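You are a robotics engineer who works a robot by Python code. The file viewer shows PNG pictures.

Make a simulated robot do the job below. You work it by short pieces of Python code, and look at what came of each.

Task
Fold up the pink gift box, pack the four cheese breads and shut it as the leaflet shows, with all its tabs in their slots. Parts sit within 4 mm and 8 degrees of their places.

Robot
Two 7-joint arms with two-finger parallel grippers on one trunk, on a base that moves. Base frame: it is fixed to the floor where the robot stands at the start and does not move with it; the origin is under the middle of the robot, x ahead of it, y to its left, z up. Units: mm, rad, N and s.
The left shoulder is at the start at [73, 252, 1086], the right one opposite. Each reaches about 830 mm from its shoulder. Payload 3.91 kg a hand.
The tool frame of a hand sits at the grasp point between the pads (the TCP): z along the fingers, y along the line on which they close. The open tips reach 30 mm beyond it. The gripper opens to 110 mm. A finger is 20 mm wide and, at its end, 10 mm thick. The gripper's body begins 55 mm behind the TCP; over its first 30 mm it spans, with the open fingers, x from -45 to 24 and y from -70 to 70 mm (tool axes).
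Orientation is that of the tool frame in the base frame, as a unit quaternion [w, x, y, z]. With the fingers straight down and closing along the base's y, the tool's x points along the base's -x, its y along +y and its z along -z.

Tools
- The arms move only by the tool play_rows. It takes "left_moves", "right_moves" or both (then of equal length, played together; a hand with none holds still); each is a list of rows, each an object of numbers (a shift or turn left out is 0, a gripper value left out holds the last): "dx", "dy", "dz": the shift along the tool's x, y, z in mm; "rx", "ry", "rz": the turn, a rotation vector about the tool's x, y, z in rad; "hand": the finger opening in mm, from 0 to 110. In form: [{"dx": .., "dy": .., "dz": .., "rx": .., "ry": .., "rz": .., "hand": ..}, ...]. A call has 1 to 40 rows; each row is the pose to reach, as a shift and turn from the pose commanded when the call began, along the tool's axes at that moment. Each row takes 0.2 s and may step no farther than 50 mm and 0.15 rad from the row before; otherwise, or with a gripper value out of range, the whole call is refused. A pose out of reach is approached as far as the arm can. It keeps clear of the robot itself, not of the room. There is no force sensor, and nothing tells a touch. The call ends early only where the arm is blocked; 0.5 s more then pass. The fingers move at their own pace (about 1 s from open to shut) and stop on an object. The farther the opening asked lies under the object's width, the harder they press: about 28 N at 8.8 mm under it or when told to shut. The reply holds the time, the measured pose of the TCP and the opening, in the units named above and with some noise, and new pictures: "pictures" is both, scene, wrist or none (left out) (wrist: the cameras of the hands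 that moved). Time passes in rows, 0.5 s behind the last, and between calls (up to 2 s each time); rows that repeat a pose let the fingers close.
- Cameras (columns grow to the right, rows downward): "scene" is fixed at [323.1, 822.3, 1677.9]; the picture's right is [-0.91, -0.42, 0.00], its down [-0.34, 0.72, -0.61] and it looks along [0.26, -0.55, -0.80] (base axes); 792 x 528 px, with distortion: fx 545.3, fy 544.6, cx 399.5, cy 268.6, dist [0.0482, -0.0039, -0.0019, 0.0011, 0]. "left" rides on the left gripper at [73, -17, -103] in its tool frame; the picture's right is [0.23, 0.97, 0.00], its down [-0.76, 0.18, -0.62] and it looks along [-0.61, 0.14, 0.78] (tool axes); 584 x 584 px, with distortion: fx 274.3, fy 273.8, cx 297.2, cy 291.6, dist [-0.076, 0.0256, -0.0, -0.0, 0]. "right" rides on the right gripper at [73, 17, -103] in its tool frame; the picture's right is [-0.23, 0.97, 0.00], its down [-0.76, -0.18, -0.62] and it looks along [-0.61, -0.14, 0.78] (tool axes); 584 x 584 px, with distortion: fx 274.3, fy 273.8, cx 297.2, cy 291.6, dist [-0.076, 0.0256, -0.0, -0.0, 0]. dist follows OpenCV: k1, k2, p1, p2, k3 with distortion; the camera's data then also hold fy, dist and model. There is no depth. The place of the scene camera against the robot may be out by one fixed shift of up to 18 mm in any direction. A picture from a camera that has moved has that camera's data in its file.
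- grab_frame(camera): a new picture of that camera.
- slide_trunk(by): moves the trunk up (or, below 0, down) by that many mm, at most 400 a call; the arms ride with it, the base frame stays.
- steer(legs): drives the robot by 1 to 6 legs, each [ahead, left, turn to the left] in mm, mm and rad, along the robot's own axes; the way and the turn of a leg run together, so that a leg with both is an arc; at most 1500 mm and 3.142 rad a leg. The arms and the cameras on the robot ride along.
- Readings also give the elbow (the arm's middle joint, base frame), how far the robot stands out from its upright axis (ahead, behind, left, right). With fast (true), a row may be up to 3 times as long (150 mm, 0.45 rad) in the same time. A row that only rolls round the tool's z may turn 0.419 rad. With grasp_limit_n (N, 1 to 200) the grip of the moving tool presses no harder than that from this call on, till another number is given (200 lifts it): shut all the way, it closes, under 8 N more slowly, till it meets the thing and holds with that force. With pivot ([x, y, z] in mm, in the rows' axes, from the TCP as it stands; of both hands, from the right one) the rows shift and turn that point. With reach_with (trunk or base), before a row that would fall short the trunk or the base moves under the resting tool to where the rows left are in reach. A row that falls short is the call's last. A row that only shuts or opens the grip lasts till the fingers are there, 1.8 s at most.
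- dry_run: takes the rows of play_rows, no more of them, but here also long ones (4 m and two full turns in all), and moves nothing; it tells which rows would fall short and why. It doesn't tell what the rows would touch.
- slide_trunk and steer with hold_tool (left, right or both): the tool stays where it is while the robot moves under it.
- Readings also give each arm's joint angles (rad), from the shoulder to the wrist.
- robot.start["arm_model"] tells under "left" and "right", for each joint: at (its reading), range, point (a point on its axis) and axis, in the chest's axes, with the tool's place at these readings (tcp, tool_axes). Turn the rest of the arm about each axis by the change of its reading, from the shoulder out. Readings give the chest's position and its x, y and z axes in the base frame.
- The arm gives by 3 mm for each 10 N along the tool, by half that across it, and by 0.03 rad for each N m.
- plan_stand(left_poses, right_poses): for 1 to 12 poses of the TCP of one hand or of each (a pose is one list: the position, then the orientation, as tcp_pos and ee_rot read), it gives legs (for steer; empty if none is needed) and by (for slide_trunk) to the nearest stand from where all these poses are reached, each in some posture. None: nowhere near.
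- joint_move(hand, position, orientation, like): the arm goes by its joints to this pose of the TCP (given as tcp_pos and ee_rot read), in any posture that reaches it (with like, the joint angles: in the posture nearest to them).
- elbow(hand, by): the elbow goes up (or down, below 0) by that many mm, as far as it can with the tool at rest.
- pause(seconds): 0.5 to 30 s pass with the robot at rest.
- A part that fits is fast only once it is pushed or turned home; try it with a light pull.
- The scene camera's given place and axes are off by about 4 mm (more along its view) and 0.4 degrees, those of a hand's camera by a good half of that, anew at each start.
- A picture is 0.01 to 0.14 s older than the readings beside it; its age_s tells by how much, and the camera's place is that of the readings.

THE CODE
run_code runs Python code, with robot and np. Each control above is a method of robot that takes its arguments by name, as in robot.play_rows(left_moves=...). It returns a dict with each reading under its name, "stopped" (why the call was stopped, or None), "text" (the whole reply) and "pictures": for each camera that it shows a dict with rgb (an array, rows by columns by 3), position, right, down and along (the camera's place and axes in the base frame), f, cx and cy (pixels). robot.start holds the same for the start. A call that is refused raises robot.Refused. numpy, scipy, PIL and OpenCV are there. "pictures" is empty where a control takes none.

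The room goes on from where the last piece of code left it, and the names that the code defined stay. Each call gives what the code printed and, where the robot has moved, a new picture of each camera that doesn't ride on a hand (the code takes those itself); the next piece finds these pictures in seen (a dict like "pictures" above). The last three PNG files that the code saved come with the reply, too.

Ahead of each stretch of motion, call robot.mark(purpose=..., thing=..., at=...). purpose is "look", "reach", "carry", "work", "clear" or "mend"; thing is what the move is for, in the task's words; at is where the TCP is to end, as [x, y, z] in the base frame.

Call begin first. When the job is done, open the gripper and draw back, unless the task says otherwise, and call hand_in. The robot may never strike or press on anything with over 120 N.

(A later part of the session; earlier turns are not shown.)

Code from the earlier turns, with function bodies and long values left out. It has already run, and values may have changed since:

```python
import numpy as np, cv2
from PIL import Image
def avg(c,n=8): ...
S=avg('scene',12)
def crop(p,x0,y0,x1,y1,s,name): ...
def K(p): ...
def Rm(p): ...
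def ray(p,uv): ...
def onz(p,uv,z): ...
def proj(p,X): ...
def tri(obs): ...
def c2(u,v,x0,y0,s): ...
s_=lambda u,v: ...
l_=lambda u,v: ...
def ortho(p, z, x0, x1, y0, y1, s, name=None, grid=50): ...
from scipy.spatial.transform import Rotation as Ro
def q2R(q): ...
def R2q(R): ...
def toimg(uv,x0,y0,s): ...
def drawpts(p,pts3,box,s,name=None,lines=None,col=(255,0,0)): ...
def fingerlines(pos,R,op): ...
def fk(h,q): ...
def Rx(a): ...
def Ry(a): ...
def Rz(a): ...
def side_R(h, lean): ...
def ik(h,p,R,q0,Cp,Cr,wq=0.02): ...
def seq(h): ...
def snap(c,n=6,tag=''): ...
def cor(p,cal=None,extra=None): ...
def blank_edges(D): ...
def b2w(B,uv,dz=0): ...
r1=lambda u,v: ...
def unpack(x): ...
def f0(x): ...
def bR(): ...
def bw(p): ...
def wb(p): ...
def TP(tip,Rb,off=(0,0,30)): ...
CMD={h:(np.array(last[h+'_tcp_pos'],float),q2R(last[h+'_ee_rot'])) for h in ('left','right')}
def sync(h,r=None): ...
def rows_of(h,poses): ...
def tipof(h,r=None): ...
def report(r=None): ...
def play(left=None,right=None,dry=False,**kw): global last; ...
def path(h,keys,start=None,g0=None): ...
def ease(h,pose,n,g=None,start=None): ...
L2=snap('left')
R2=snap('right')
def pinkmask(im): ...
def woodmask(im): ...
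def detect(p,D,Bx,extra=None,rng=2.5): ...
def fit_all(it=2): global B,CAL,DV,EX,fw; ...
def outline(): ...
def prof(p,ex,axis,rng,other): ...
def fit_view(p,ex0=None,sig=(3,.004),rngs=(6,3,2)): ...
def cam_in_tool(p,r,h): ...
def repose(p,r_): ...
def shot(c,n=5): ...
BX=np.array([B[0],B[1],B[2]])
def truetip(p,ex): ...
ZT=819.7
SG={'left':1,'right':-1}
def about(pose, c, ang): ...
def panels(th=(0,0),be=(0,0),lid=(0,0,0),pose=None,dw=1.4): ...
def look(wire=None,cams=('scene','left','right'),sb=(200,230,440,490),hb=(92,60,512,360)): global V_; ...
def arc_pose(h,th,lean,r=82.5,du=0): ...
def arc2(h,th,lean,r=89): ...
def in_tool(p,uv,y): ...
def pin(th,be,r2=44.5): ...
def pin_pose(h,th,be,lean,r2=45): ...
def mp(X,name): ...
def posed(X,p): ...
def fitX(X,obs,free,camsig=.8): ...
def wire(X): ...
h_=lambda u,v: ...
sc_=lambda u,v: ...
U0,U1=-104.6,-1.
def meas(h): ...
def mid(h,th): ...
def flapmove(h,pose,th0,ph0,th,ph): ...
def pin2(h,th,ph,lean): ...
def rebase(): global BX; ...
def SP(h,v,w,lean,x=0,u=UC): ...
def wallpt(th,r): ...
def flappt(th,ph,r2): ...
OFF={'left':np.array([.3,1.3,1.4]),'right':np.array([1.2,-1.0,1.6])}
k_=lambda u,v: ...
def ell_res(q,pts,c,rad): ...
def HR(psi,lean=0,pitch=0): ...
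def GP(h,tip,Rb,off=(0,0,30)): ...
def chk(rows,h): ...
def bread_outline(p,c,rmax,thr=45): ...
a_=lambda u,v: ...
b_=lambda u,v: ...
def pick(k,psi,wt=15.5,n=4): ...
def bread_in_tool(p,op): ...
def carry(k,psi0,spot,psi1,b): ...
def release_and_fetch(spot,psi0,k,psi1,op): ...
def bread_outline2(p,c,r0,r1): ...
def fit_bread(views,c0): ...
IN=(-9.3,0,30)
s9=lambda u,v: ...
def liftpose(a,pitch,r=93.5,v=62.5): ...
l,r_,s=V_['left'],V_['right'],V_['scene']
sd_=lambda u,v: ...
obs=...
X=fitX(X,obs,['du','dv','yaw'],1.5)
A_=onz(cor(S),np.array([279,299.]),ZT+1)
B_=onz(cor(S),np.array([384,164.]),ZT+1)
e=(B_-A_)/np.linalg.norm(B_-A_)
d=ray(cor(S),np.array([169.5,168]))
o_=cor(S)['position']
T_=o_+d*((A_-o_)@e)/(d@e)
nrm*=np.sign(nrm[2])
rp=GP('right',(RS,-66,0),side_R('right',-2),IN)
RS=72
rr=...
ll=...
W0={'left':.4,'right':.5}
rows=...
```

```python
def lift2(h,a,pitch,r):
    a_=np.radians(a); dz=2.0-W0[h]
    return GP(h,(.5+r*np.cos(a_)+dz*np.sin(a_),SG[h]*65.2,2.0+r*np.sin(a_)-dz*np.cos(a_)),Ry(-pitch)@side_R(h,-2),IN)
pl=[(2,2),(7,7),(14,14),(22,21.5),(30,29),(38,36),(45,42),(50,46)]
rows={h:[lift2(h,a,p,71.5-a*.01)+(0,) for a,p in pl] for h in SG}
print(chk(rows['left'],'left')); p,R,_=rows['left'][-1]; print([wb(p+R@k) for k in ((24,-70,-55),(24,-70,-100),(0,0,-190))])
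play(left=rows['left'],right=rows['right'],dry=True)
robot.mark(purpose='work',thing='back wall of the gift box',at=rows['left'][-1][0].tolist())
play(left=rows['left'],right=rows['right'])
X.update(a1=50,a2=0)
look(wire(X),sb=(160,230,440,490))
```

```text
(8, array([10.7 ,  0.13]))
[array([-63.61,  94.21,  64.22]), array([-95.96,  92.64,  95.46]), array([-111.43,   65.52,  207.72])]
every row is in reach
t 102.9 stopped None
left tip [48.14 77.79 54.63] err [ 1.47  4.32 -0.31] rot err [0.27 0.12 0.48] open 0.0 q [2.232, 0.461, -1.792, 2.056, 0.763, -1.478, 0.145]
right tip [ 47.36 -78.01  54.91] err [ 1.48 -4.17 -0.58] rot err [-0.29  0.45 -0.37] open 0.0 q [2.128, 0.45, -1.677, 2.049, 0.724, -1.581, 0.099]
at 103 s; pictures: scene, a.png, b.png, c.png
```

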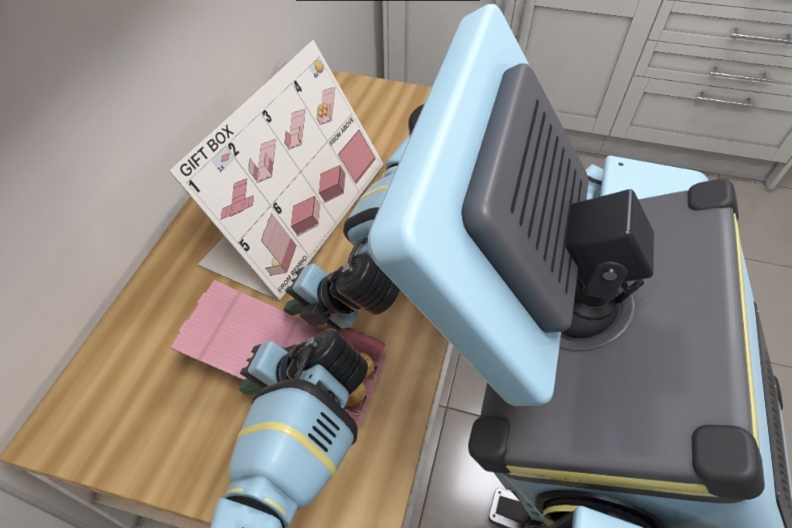

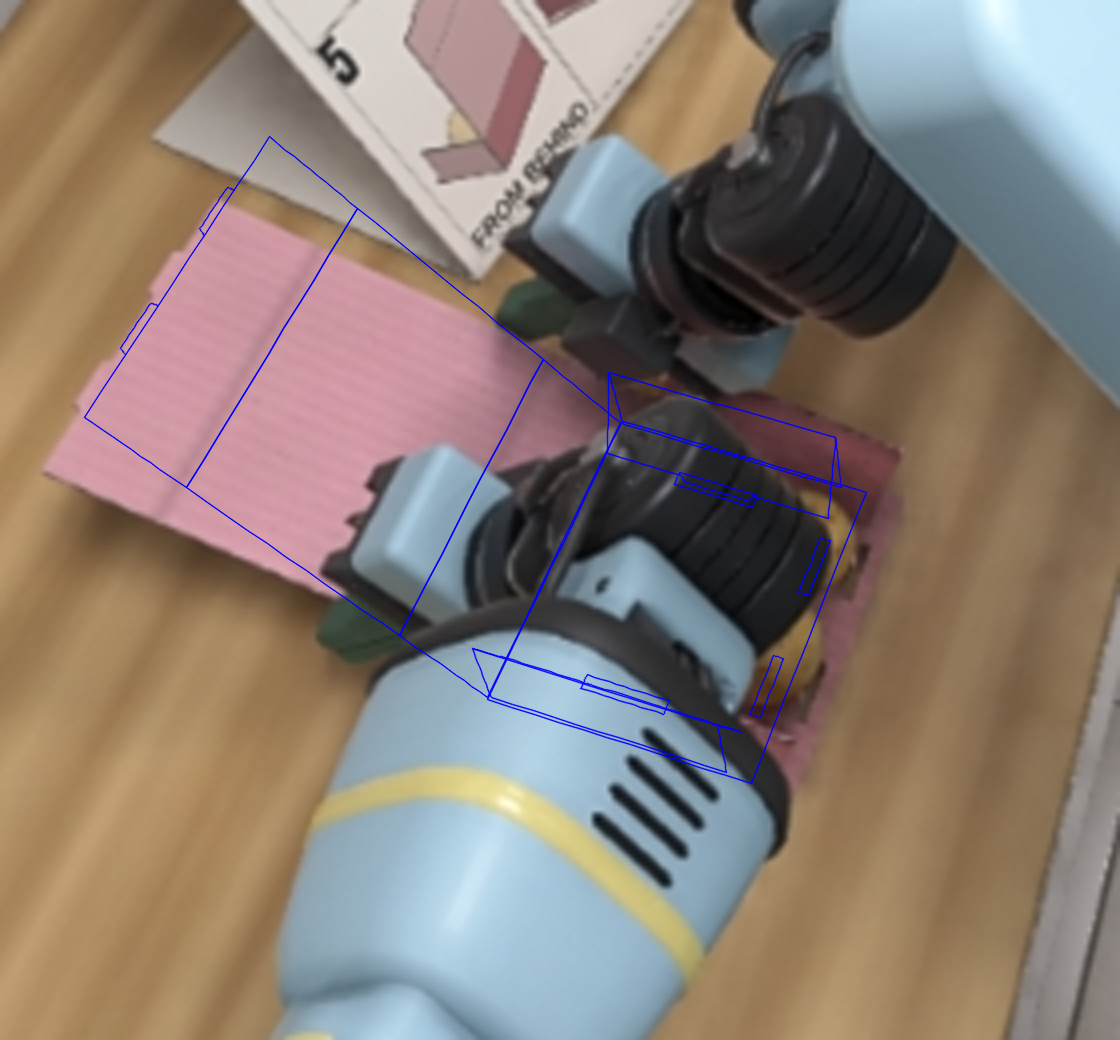

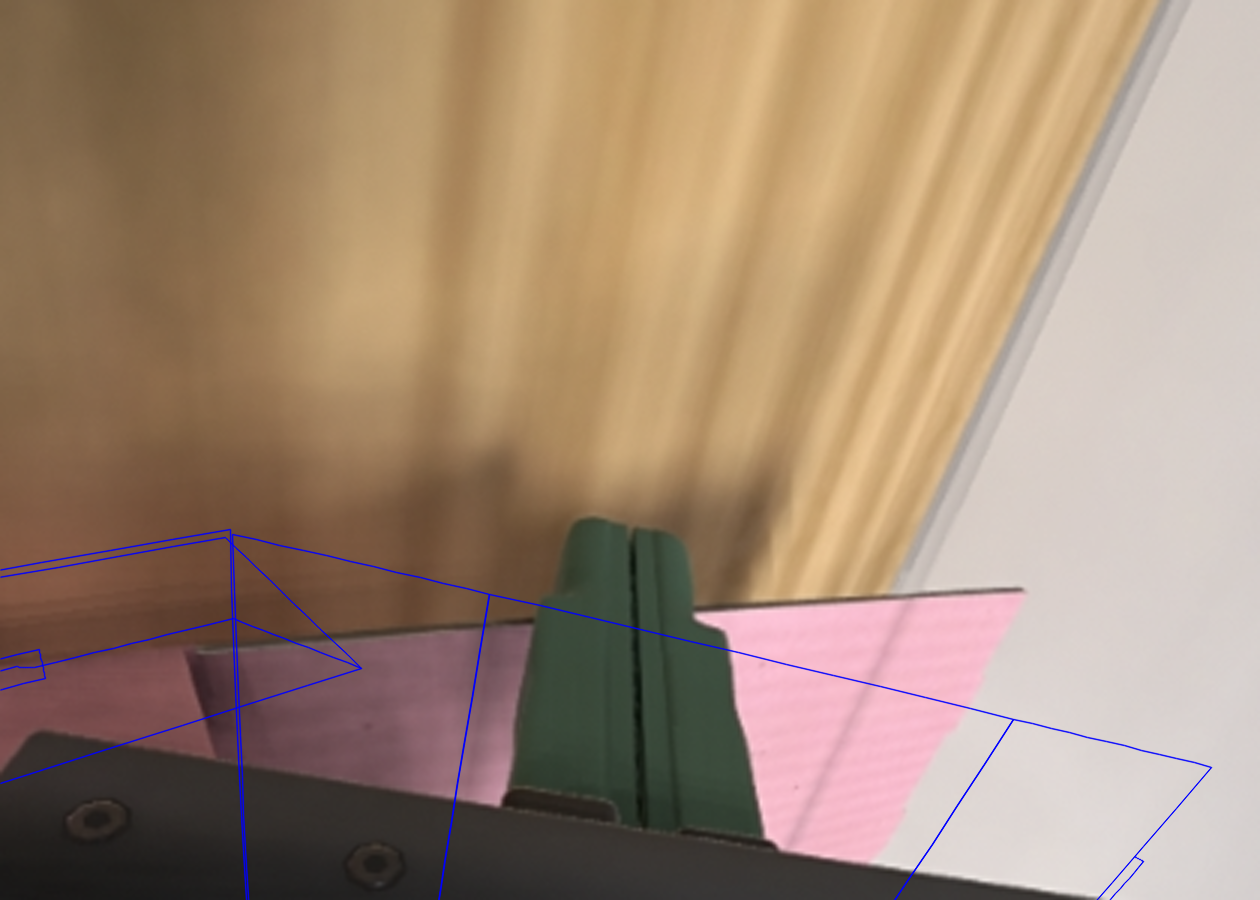

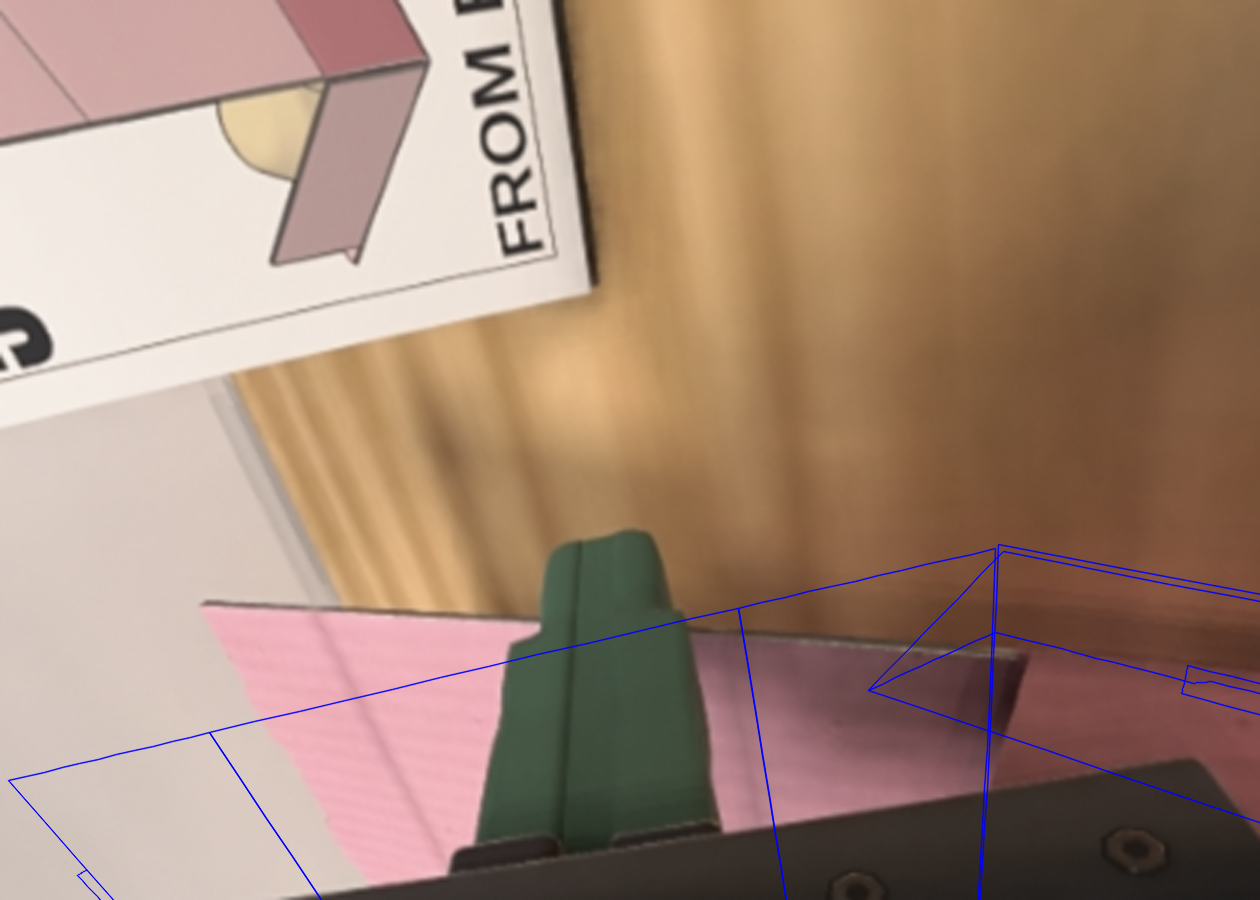

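```python
l,r_,s=V_['left'],V_['right'],V_['scene']
crop(s,330,315,410,435,8,'a.png')
obs=[(l,('front',68,47,1),h_(1025,591)),(l,('lid',68,108,1),h_(915,598)),(l,('back',68,1,1),h_(195,653)),
(r_,('front',-68,47,1),h_(202,605)),(r_,('lid',-68,108,1),h_(311,612)),(r_,('back',-68,1,1),h_(1022,657)),
(s,('front',-68,47,1),sd_(217,203)),(s,('front',68,47,1),sd_(43,473)),(s,('lid',-68,108,1),sd_(322,247)),(s,('lid',68,108,1),sd_(163,522)),(s,('Rm',U0,0,-1),sd_(901,451)),(s,('base',-115.7,-69,1),sd_(904,495))]
Y=dict(X); Y.update(a1=8,a2=0,pitch=-15,dw=15)
Y=fitX(Y,obs,['du','dv','yaw','dw','pitch','a1','a2'],1.2)
print([wb(posed(Y,mp(Y,k))) for k in (('base',-115.7,0,-1),('base',0,0,-1),('back',0,49.1,0),('lid',0,23,0),('front',0,47,0))])
drawpts(cor(s),[],(160,230,440,490),4,'b.png',wire(Y),(0,0,255));
```

```text
{'du': -19.6, 'dv': -1.4, 'yaw': 0.8, 'dw': 15.3, 'pitch': -14.7, 'a1': 11.0, 'a2': -8.6}
res [[-0.1 -0.4 -0.1  0.1  0.2  0.2  0.  -0.3 -0.4 -2.1  0.7  0.3]
 [-0.9  0.6 -0.  -0.1  0.8 -0.2 -0.3 -0.1 -0.2 -0.7 -0.7  0.9]] cam [ 1.42  0.38  0.08 -1.47 -0.2   0.08]
[array([-133.24,   -2.23,   -0.51]), array([-21.32,  -0.72,  28.77]), array([23.08, -0.12, 51.45]), array([45.07,  0.17, 58.21]), array([171.24,   1.87,  96.97])]
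at 103 s; pictures: a.png, b.png
```

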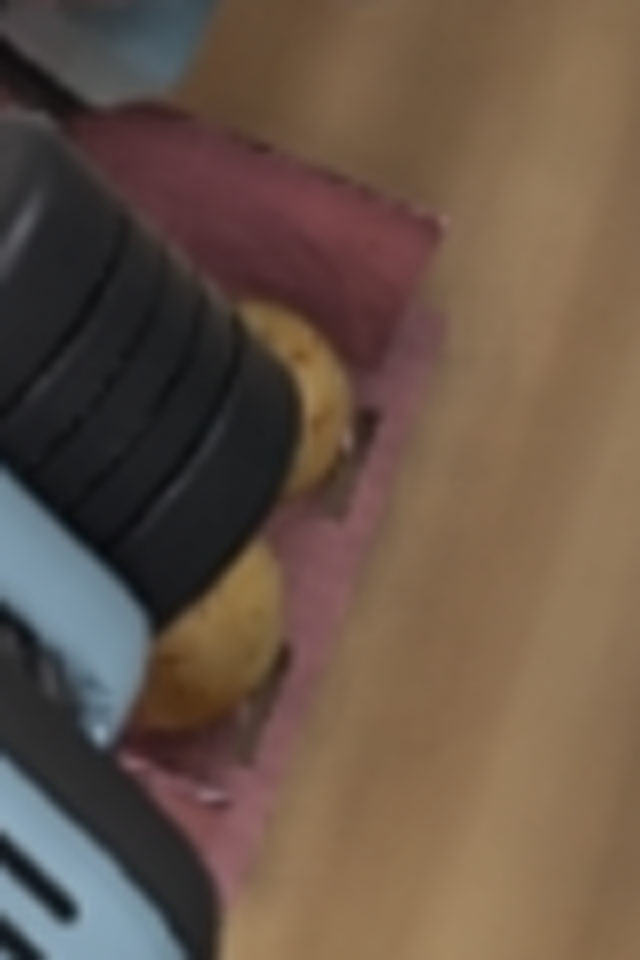

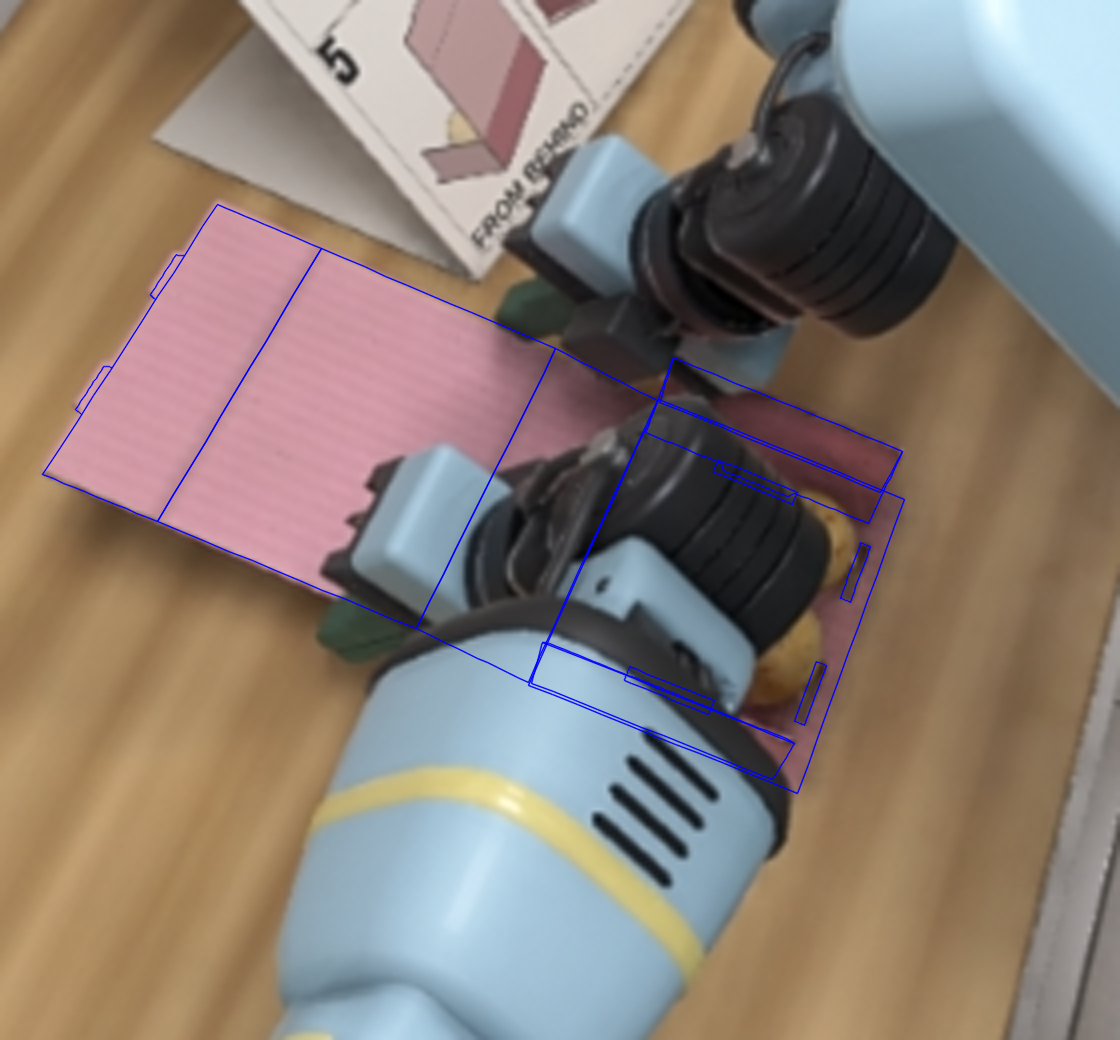

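```python
def in_tool_x(p,uv,x):
    h=p['cam']; q=cor(p); R=q2R(p['st'][h+'_ee_rot']); t=np.array(p['st'][h+'_tcp_pos'])
    o=R.T@(q['position']-t); d=R.T@ray(q,np.array(uv,float)); return o+d*(x-o[0])/d[0]
for uv in ((104,304),(489,363),(54,373),(529,426),(60,375),(0,435)): print('L',uv,in_tool_x(L2,uv,24),in_tool_x(L2,uv,20))
for uv in ((103,371),(493,313),(64,436),(543,379)): print('R',uv,in_tool_x(R2,uv,24))
for h in SG:
    p,R=meas(h); s_y=-1 if h=='left' else 1
    for k in ((24,s_y*62,-55),(-20,s_y*62,-55),(24,s_y*62,-80),(24,s_y*62,-100)):
        P_=wb(p+R@k); loc=(Rz(Y['yaw'])@Ry(Y['pitch'])).T@(P_-[-53+Y['du'],Y['dv'],Y['dw']])+[-53,0,0]; print(h,k,P_,'in box',loc)
def bodylines(h,hy=62):
    p,R=meas(h); Ls=[]
    for z in (-55,-78,-103):
        c=[(24,hy,z),(24,-hy,z),(-22,-hy,z),(-22,hy,z)]
        Ls+=[(p+R@a,p+R@b) for a,b in zip(c,c[1:]+c[:1])]
    return Ls
drawpts(cor(s),[],(275,250,395,360),9,'a.png',bodylines('right'),(255,0,0));
```

```text
L (104, 304) [ 24.   -53.17 -56.98] [ 20.   -55.91 -53.25]
L (489, 363) [ 24.    53.08 -56.16] [ 20.    58.67 -52.36]
L (54, 373) [ 24.   -52.22 -76.16] [ 20.   -54.88 -73.93]
L (529, 426) [ 24.    52.79 -75.23] [ 20.    58.37 -72.92]
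L (60, 375) [ 24.   -51.03 -76.38] [ 20.   -53.6  -74.17]
L (0, 435) [ 24.   -52.61 -87.22] [ 20.   -55.31 -85.85]
R (103, 371) [ 24.   -52.42 -55.24]
R (493, 313) [ 24.    53.91 -55.73]
R (64, 436) [ 24.   -51.67 -74.11]
R (543, 379) [ 24.    53.49 -73.72]
left (24, -62, -55) [-56.78  97.86  69.94] in box [-22.6   99.05  48.51]
left (-20, -62, -55) [-55.31  53.9   68.66] in box [-22.07  55.08  47.05]
left (24, -62, -80) [-74.7   96.75  87.33] in box [-35.56  98.19  69.87]
left (24, -62, -100) [-89.05  95.87 101.24] in box [-45.92  97.5   86.96]
right (24, 62, -55) [-57.43 -98.27  70.83] in box [-25.56 -97.05  50.21]
right (-20, 62, -55) [-56.05 -54.31  69.54] in box [-23.98 -53.11  48.46]
right (24, 62, -80) [-75.26 -97.19  88.32] in box [-38.37 -95.73  71.64]
right (24, 62, -100) [-89.53 -96.33 102.32] in box [-48.61 -94.68  88.78]
at 103 s; pictures: a.png
```

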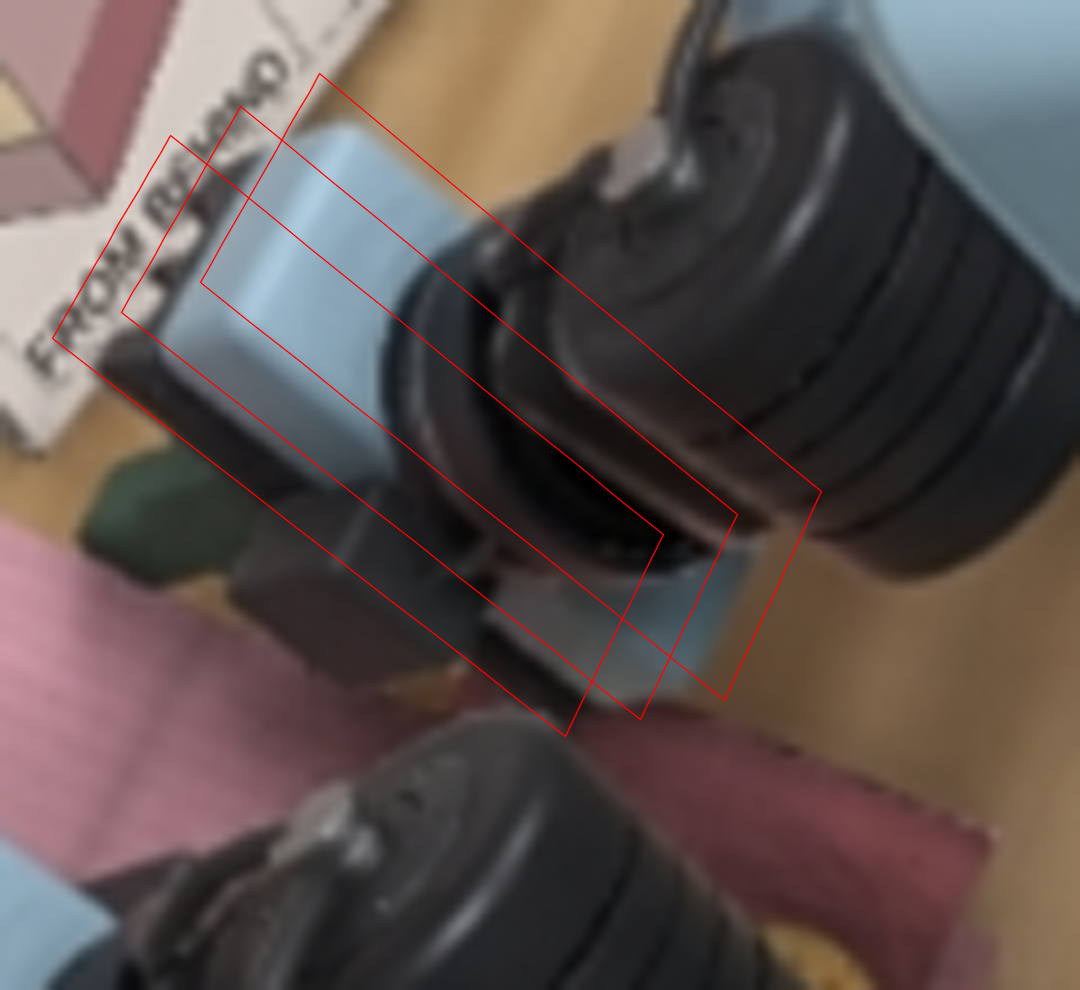

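```python
im=np.vstack([drawpts(cor(l),[],(145,245,445,295),5),drawpts(cor(r_),[],(145,250,445,300),5)]); Image.fromarray((255*(im/255.)**.7).astype(np.uint8)).save('a.png')
def edge_pts(p,x0,x1,y0,y1):
    im=p['rgb'][...,2].astype(float); out=[]
    for x in range(x0,x1,4):
        col=im[y0:y1,x-1:x+2].mean(1); i=np.argmin(col[1:-1])+1; a,b,c=col[i-1:i+2]; out.append((x,y0+i+.5*(a-c)/(a-2*b+c+1e-6)))
    return np.array(out)
for p,sg,segs in ((l,1,((185,268,262,280),(326,430,252,268))),(r_,-1,((163,268,256,272),(326,410,266,282)))):
    q=cor(p); P_=[]
    for sgm in segs:
        e=edge_pts(p,*sgm); d=ray(q,e)@bR(); o=wb(q['position']); t=(sg*67.9-o[1])/d[:,1]; P_.append((o+d*t[:,None])[:,[0,2]])
    P_=np.vstack(P_); P_=P_[np.argsort(P_[:,0])]
    for lo,hi in ((-20,20),(26,120),(130,175)):
        m=(P_[:,0]>lo)&(P_[:,0]<hi)
        if m.sum()>3:
            k=np.polyfit(P_[m,0],P_[m,1],1); rs=P_[m,1]-np.polyval(k,P_[m,0]); g=abs(rs)<2*np.median(abs(rs))+.2; k=np.polyfit(P_[m,0][g],P_[m,1][g],1); print(p['cam'],lo,hi,m.sum(),round(np.degrees(np.arctan(k[0])),1),round(np.polyval(k,23),1))
```

```text
left -20 20 15 18.5 46.0
left 26 120 18 18.7 45.8
left 130 175 9 18.8 46.0
right -20 20 14 24.6 43.4
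right 26 120 20 20.1 43.7
right 130 175 9 20.6 43.4
at 103 s; pictures: a.png
```

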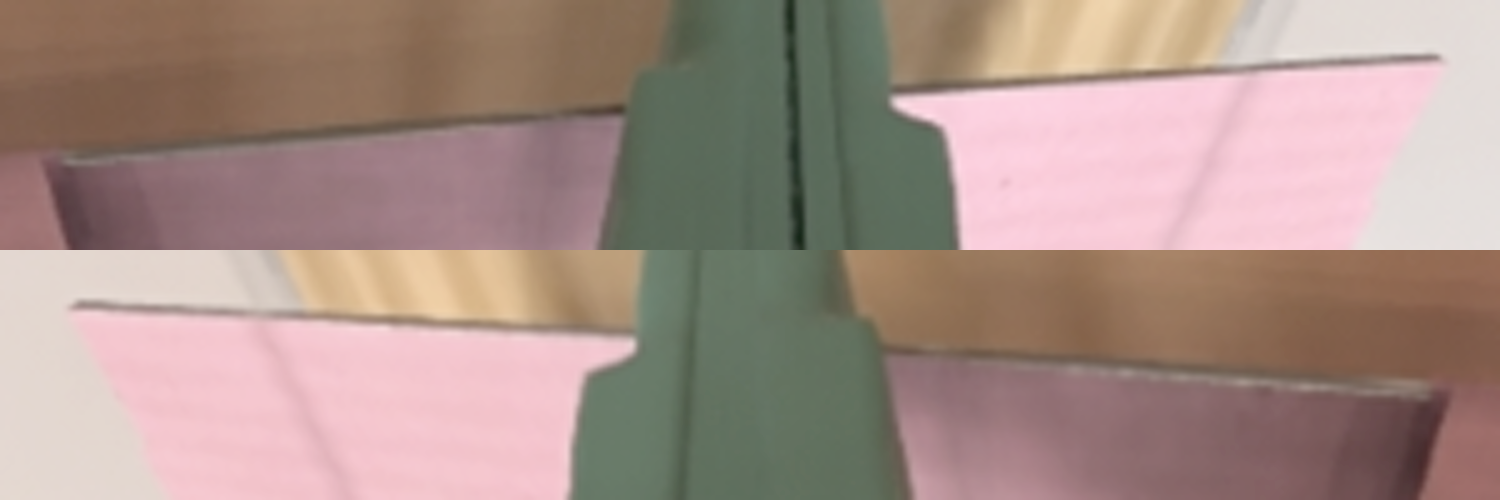

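```python
print(X);print(Y);print(BX)
look(None)
```

```text
{'du': 0, 'dv': 0, 'yaw': 0, 'dw': 0, 'roll': 0, 'pitch': 0, 'thL': np.float64(90.55630953267384), 'beL': 159, 'thR': np.float64(91.85299703929554), 'beR': 159, 'a1': 50, 'a2': 0, 'a3': 0}
{'du': np.float64(-19.57712561818808), 'dv': np.float64(-1.4136115999115573), 'yaw': np.float64(0.7717833255619613), 'dw': np.float64(15.31266692011919), 'roll': 0, 'pitch': np.float64(-14.658935633728087), 'thL': np.float64(90.55630953267384), 'beL': 159, 'thR': np.float64(91.85299703929554), 'beR': 159, 'a1': np.float64(10.978661169896554), 'a2': np.float64(-8.55874173141133), 'a3': 0}
[671.49 499.64   0.12]
at 103 s; pictures: a.png, b.png, c.png
```

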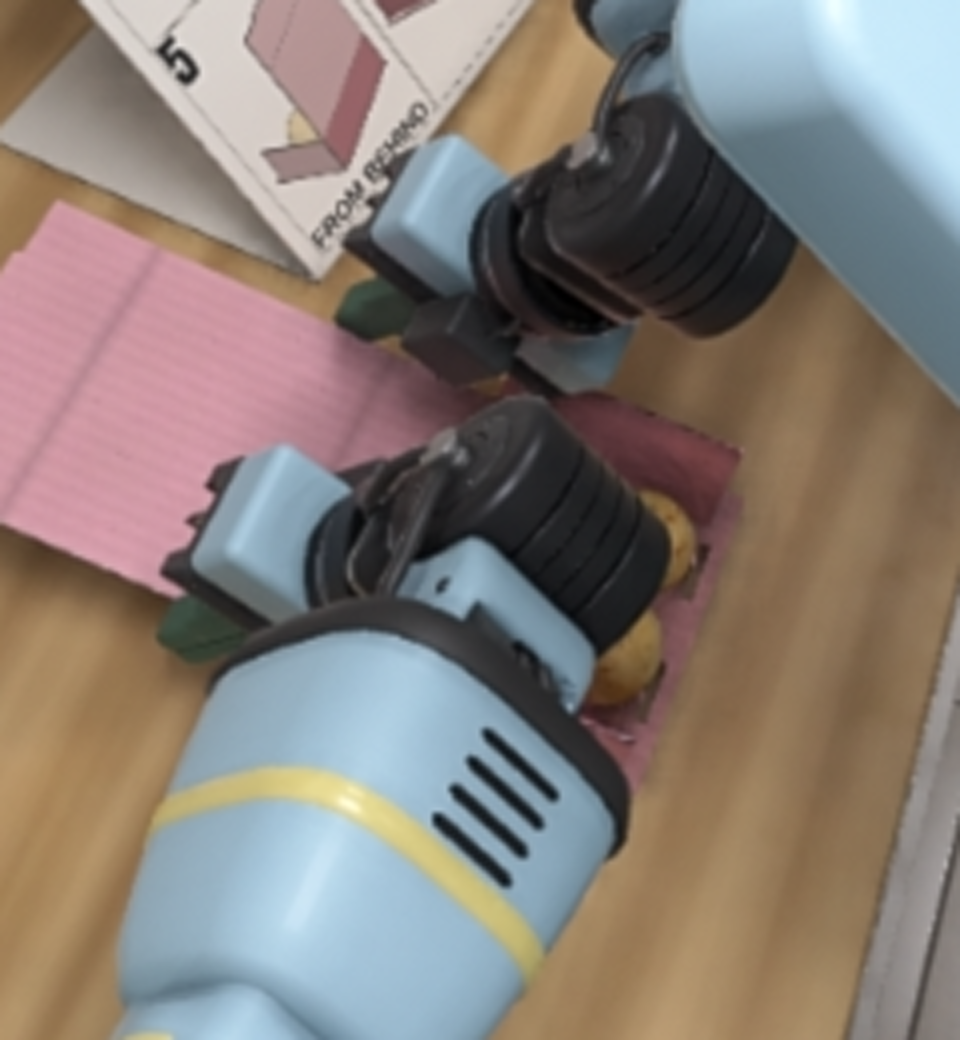

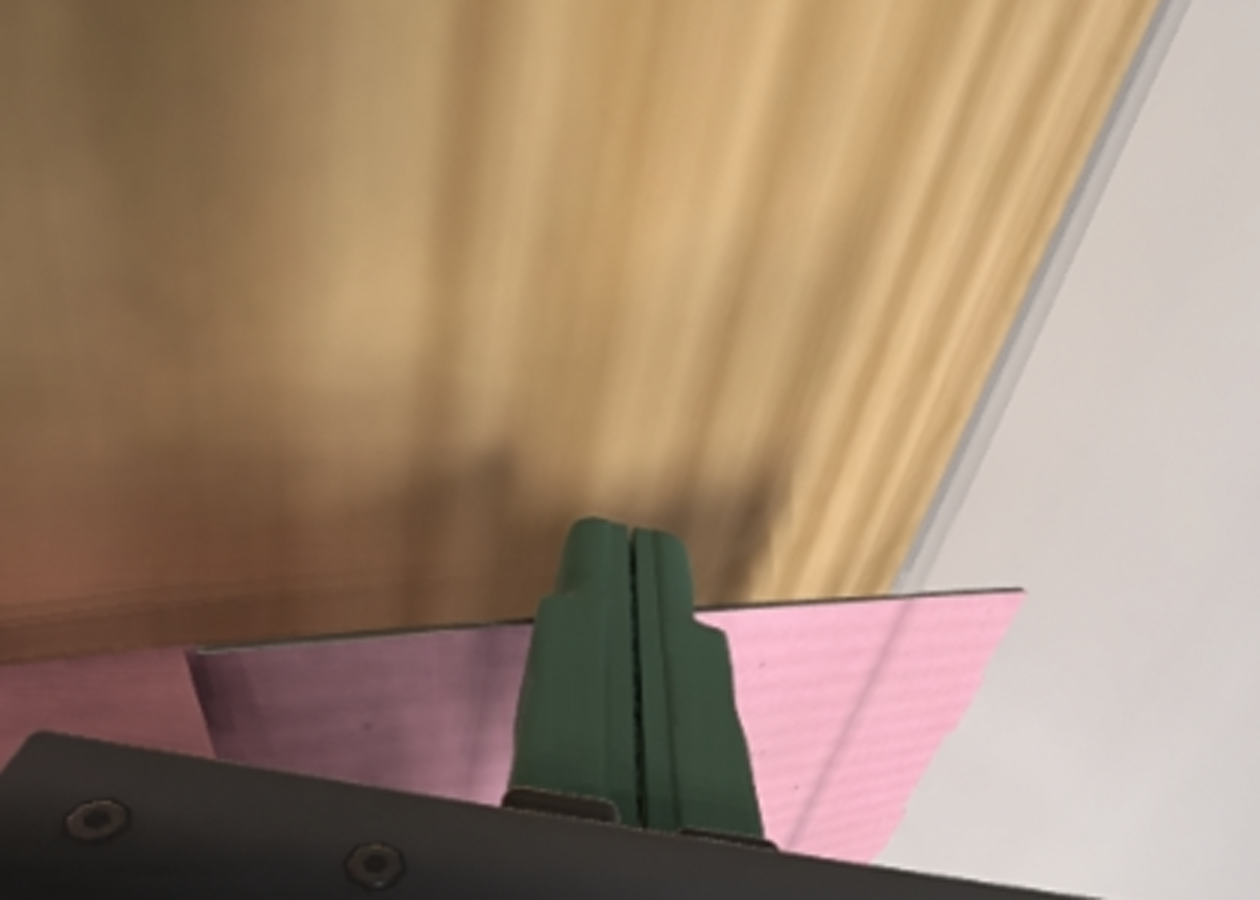

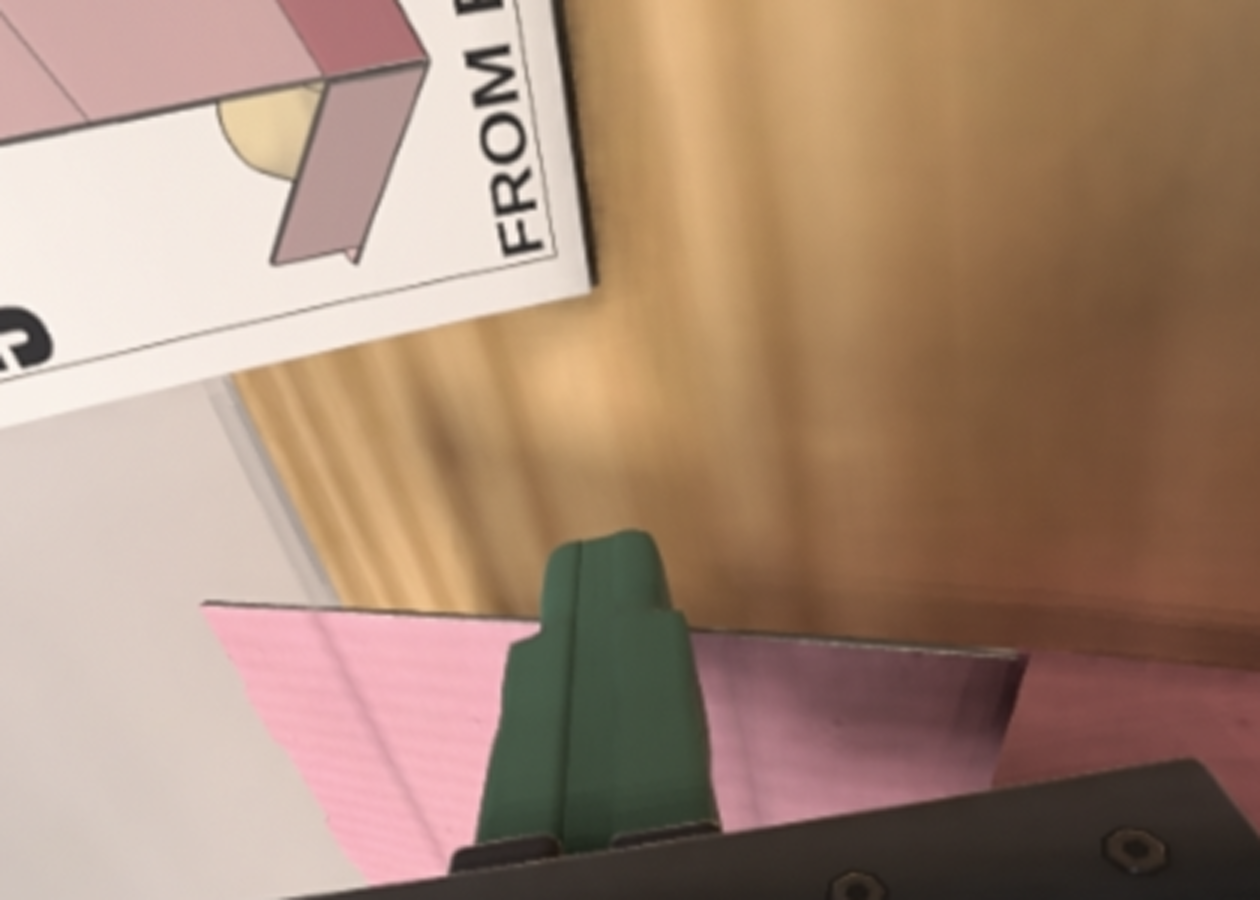

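```python
from PIL import Image
VL=shot('left',8); VR=shot('right',8); VS=shot('scene',6)
def toolpt(h,q):
    p,R=meas(h); return p+R@np.array(q,float)
for h,P,nm in (('left',VL,'a.png'),('right',VR,'b.png')):
    pts=[toolpt(h,(x,y,z)) for x in (-9.65,9.65) for y in (-10,0,10) for z in (30,)]
    print(h,[np.round(proj(cor(P),q),1) for q in pts])
    Image.fromarray(P['rgb'][200:320,220:380].astype(np.uint8)).resize((1280,960),Image.BICUBIC).save(nm)
Image.fromarray(VS['rgb'].astype(np.uint8)).resize((1584,1056),Image.BICUBIC).save('c.png')
print(W0)
```

```text
left [array([276.5, 260.6]), array([293.4, 264. ]), array([310. , 267.3]), array([283.2, 230.8]), array([301.4, 234.7]), array([319.2, 238.5])]
right [array([282.7, 272. ]), array([299.5, 268.7]), array([316.6, 265.5]), array([273.5, 243.2]), array([291.5, 239.4]), array([309.9, 235.6])]
{'left': 0.4, 'right': 0.5}
at 103 s; pictures: a.png, b.png, c.png
```

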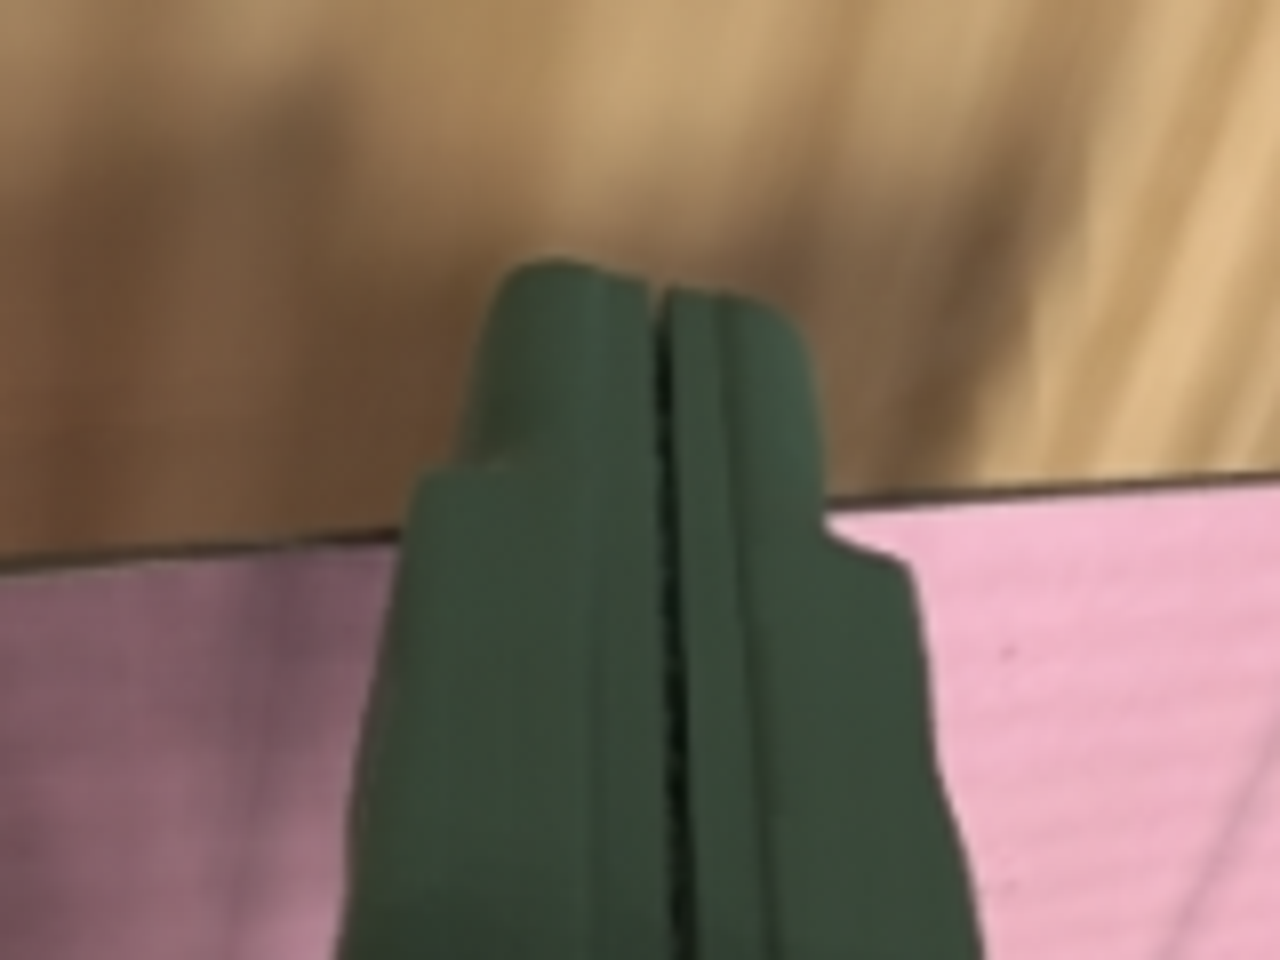

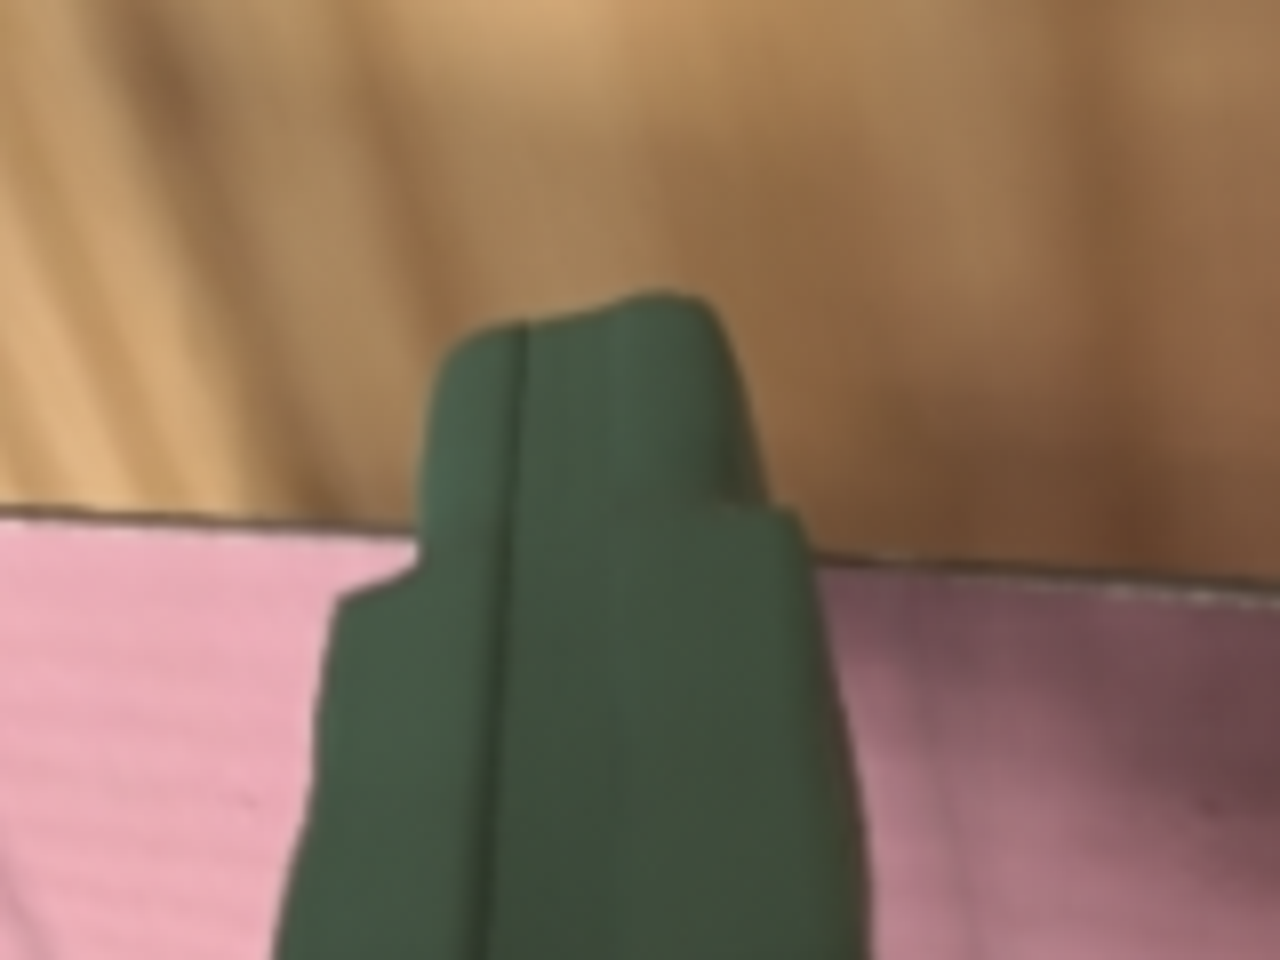

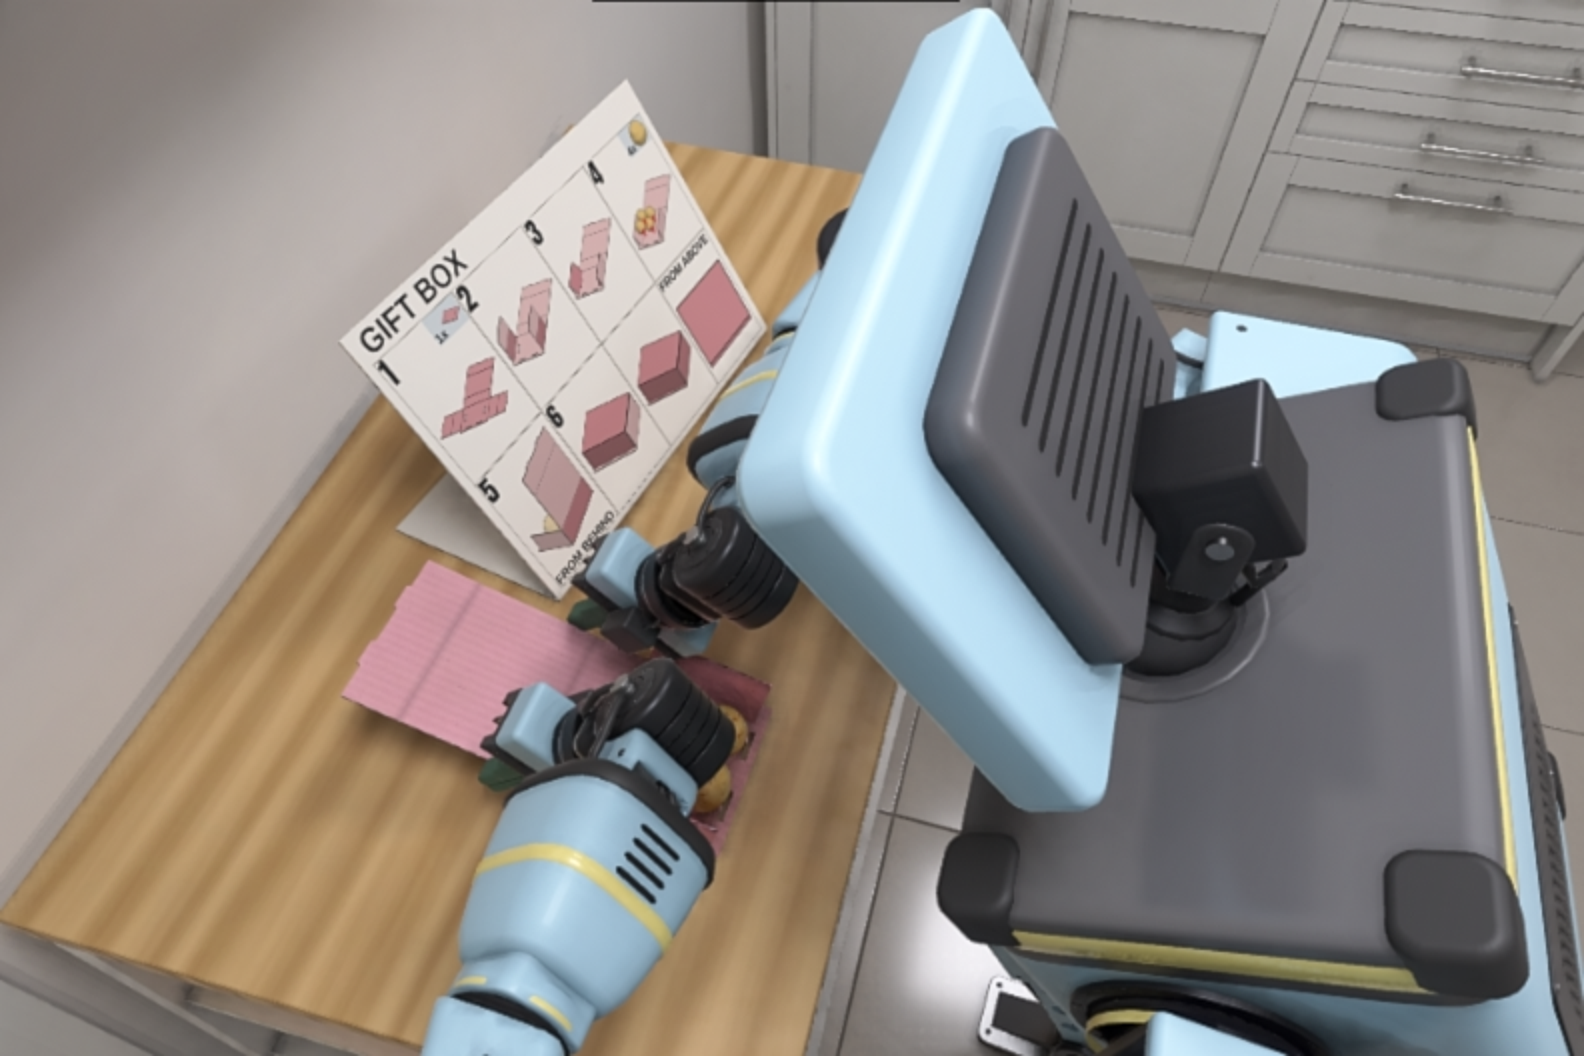

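```python
def toolplane(h,P,uv,x=-9.65):
    p,R=meas(h); c=cor(P); d=R.T@ray(c,uv); o=R.T@(c['position']-p); t=(x-o[0])/d[0]; return o+t*d
cc=lambda a,b:np.array([220+(a+.5)/8-.5,200+(b+.5)/8-.5])
for h,P,lo,hi in (('left',VL,[(0,555),(380,529),(830,497),(1280,470)],[(0,577),(380,547),(830,514),(1280,487)]),('right',VR,[(0,505),(410,522),(820,552),(1280,582)],[(0,520),(410,540),(820,568),(1280,598)])):
    for nm,L_ in (('lower',lo),('upper',hi)):
        Q=np.array([toolplane(h,P,cc(*k)) for k in L_]); k=np.polyfit(Q[:,1],Q[:,2],1)
        print(h,nm,np.round(Q[:,1:],1).tolist(),'z at y=-10,0,10',np.round(np.polyval(k,[-10,0,10]),1),'angle',np.degrees(np.arctan(k[0])))
    print(bR().T@meas(h)[1])
report()
```

```text
left lower [[-38.6, 11.7], [-14.9, 23.0], [18.9, 39.3], [61.9, 59.6]] z at y=-10,0,10 [25.4 30.2 34.9] angle 25.50492177159698
left upper [[-38.1, 9.4], [-14.7, 20.8], [18.7, 36.8], [61.1, 56.5]] z at y=-10,0,10 [22.9 27.7 32.4] angle 25.395677698638867
[[-0.03  0.7   0.72]
 [ 1.    0.    0.04]
 [ 0.03  0.72 -0.7 ]]
right lower [[-55.8, 56.4], [-18.0, 40.4], [12.9, 25.9], [41.6, 12.9]] z at y=-10,0,10 [36.2 31.7 27.2] angle -24.165612648067928
right upper [[-55.1, 53.8], [-17.8, 37.8], [12.7, 23.9], [41.2, 11.2]] z at y=-10,0,10 [34.  29.6 25.2] angle -23.893848922793502
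[[-0.03 -0.7   0.71]
 [-1.    0.   -0.04]
 [ 0.03 -0.71 -0.7 ]]
t 102.9 stopped None
left tip [48.14 77.79 54.63] err [ 1.47  4.32 -0.31] rot err [0.27 0.12 0.48] open 0.0 q [2.232, 0.461, -1.792, 2.056, 0.763, -1.478, 0.145]
right tip [ 47.36 -78.01  54.91] err [ 1.48 -4.17 -0.58] rot err [-0.29  0.45 -0.37] open 0.0 q [2.128, 0.45, -1.677, 2.049, 0.724, -1.581, 0.099]
at 103 s; pictures: none, as the robot has not moved
```

```python
P0={h:(CMD[h][0].copy(),CMD[h][1].copy()) for h in CMD}
def cradle(L,rel=25.5,slide=0,shift=(0,0,0),h='left'):
    p0,R0=P0[h]; c=np.array([-9.65,-7,26.8]); cw=p0+R0@c
    e=R0@np.array([0,np.cos(np.radians(25.5)),np.sin(np.radians(25.5))])
    R=Ro.from_rotvec(-e*np.radians(L)).as_matrix()@R0@Rx(25.5-rel)
    return cw+bR()@np.array(shift,float)-R@(c-[0,0,slide]),R
def parts(pose,h):
    p,R=pose; s=-1 if h=='left' else 1
    D={'tip':[(x,y,30) for x in(-9.65,9.65) for y in(-10,10)],'hous':[(x,y,z) for x in(-22,24) for y in(-53,53) for z in(-55,-100)],'bump':[(-45,y,z) for y in(-20,20) for z in(-55,-95)],'cam':[(73,17*s,-103),(88,20*s,-122)],'wrist':[(0,0,-190)]}
    return {k:np.array([wb(p+R@np.array(q,float)) for q in v]) for k,v in D.items()}
for a in [(0,),(25,),(50,),(55,10,6),(60,-8,20),(62,-15,22)]:
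    P=cradle(*a); Q=parts(P,'left'); print(a,'z',np.round(bR().T@P[1][:,2],2),'x',np.round(bR().T@P[1][:,0],2),{k:np.round(v[v[:,2].argmin()]).tolist() for k,v in Q.items()})
ts=np.linspace(0,1,9)[1:]; rows=[(*cradle(50*(.6*t+.4*t*t*(3-2*t))),None) for t in ts]
rows2=[(*cradle(50+10*t,25.5-33.5*t,20*t),None) for t in np.linspace(0,1,7)[1:]]
print(chk(rows+rows2,'left')); play(left=rows+rows2,dry=True)
```

```text
(0,) z [ 0.72  0.03 -0.69] x [-0.03  1.    0.02] {'tip': [40.0, 64.0, 48.0], 'hous': [-51.0, 48.0, 75.0], 'bump': [-27.0, 25.0, 99.0], 'cam': [-63.0, 142.0, 137.0], 'wrist': [-111.0, 66.0, 208.0]}
(25,) z [ 0.7  -0.35 -0.62] x [ 0.13  0.92 -0.37] {'tip': [42.0, 80.0, 41.0], 'hous': [-46.0, 114.0, 59.0], 'bump': [-31.0, 57.0, 107.0], 'cam': [-48.0, 183.0, 95.0], 'wrist': [-106.0, 149.0, 188.0]}
(50,) z [ 0.62 -0.67 -0.41] x [ 0.25  0.67 -0.7 ] {'tip': [44.0, 73.0, 35.0], 'hous': [-37.0, 125.0, 35.0], 'bump': [-30.0, 90.0, 103.0], 'cam': [-38.0, 223.0, 37.0], 'wrist': [-88.0, 217.0, 138.0]}
(55, 10, 6) z [ 0.38 -0.79 -0.49] x [ 0.27  0.6  -0.75] {'tip': [46.0, 67.0, 32.0], 'hous': [-21.0, 136.0, 43.0], 'bump': [-10.0, 100.0, 110.0], 'cam': [1.0, 232.0, 42.0], 'wrist': [-32.0, 236.0, 151.0]}
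(60, -8, 20) z [ 0.06 -0.84 -0.53] x [ 0.29  0.53 -0.8 ] {'tip': [44.0, 54.0, 23.0], 'hous': [2.0, 138.0, 45.0], 'bump': [13.0, 98.0, 109.0], 'cam': [47.0, 225.0, 39.0], 'wrist': [37.0, 234.0, 151.0]}
(62, -15, 22) z [-0.06 -0.84 -0.54] x [ 0.3   0.5  -0.82] {'tip': [41.0, 52.0, 22.0], 'hous': [10.0, 140.0, 46.0], 'bump': [21.0, 99.0, 110.0], 'cam': [64.0, 221.0, 37.0], 'wrist': [61.0, 231.0, 150.0]}
(14, array([4.93, 0.13]))
every row is in reach
at 103 s; pictures: scene
```

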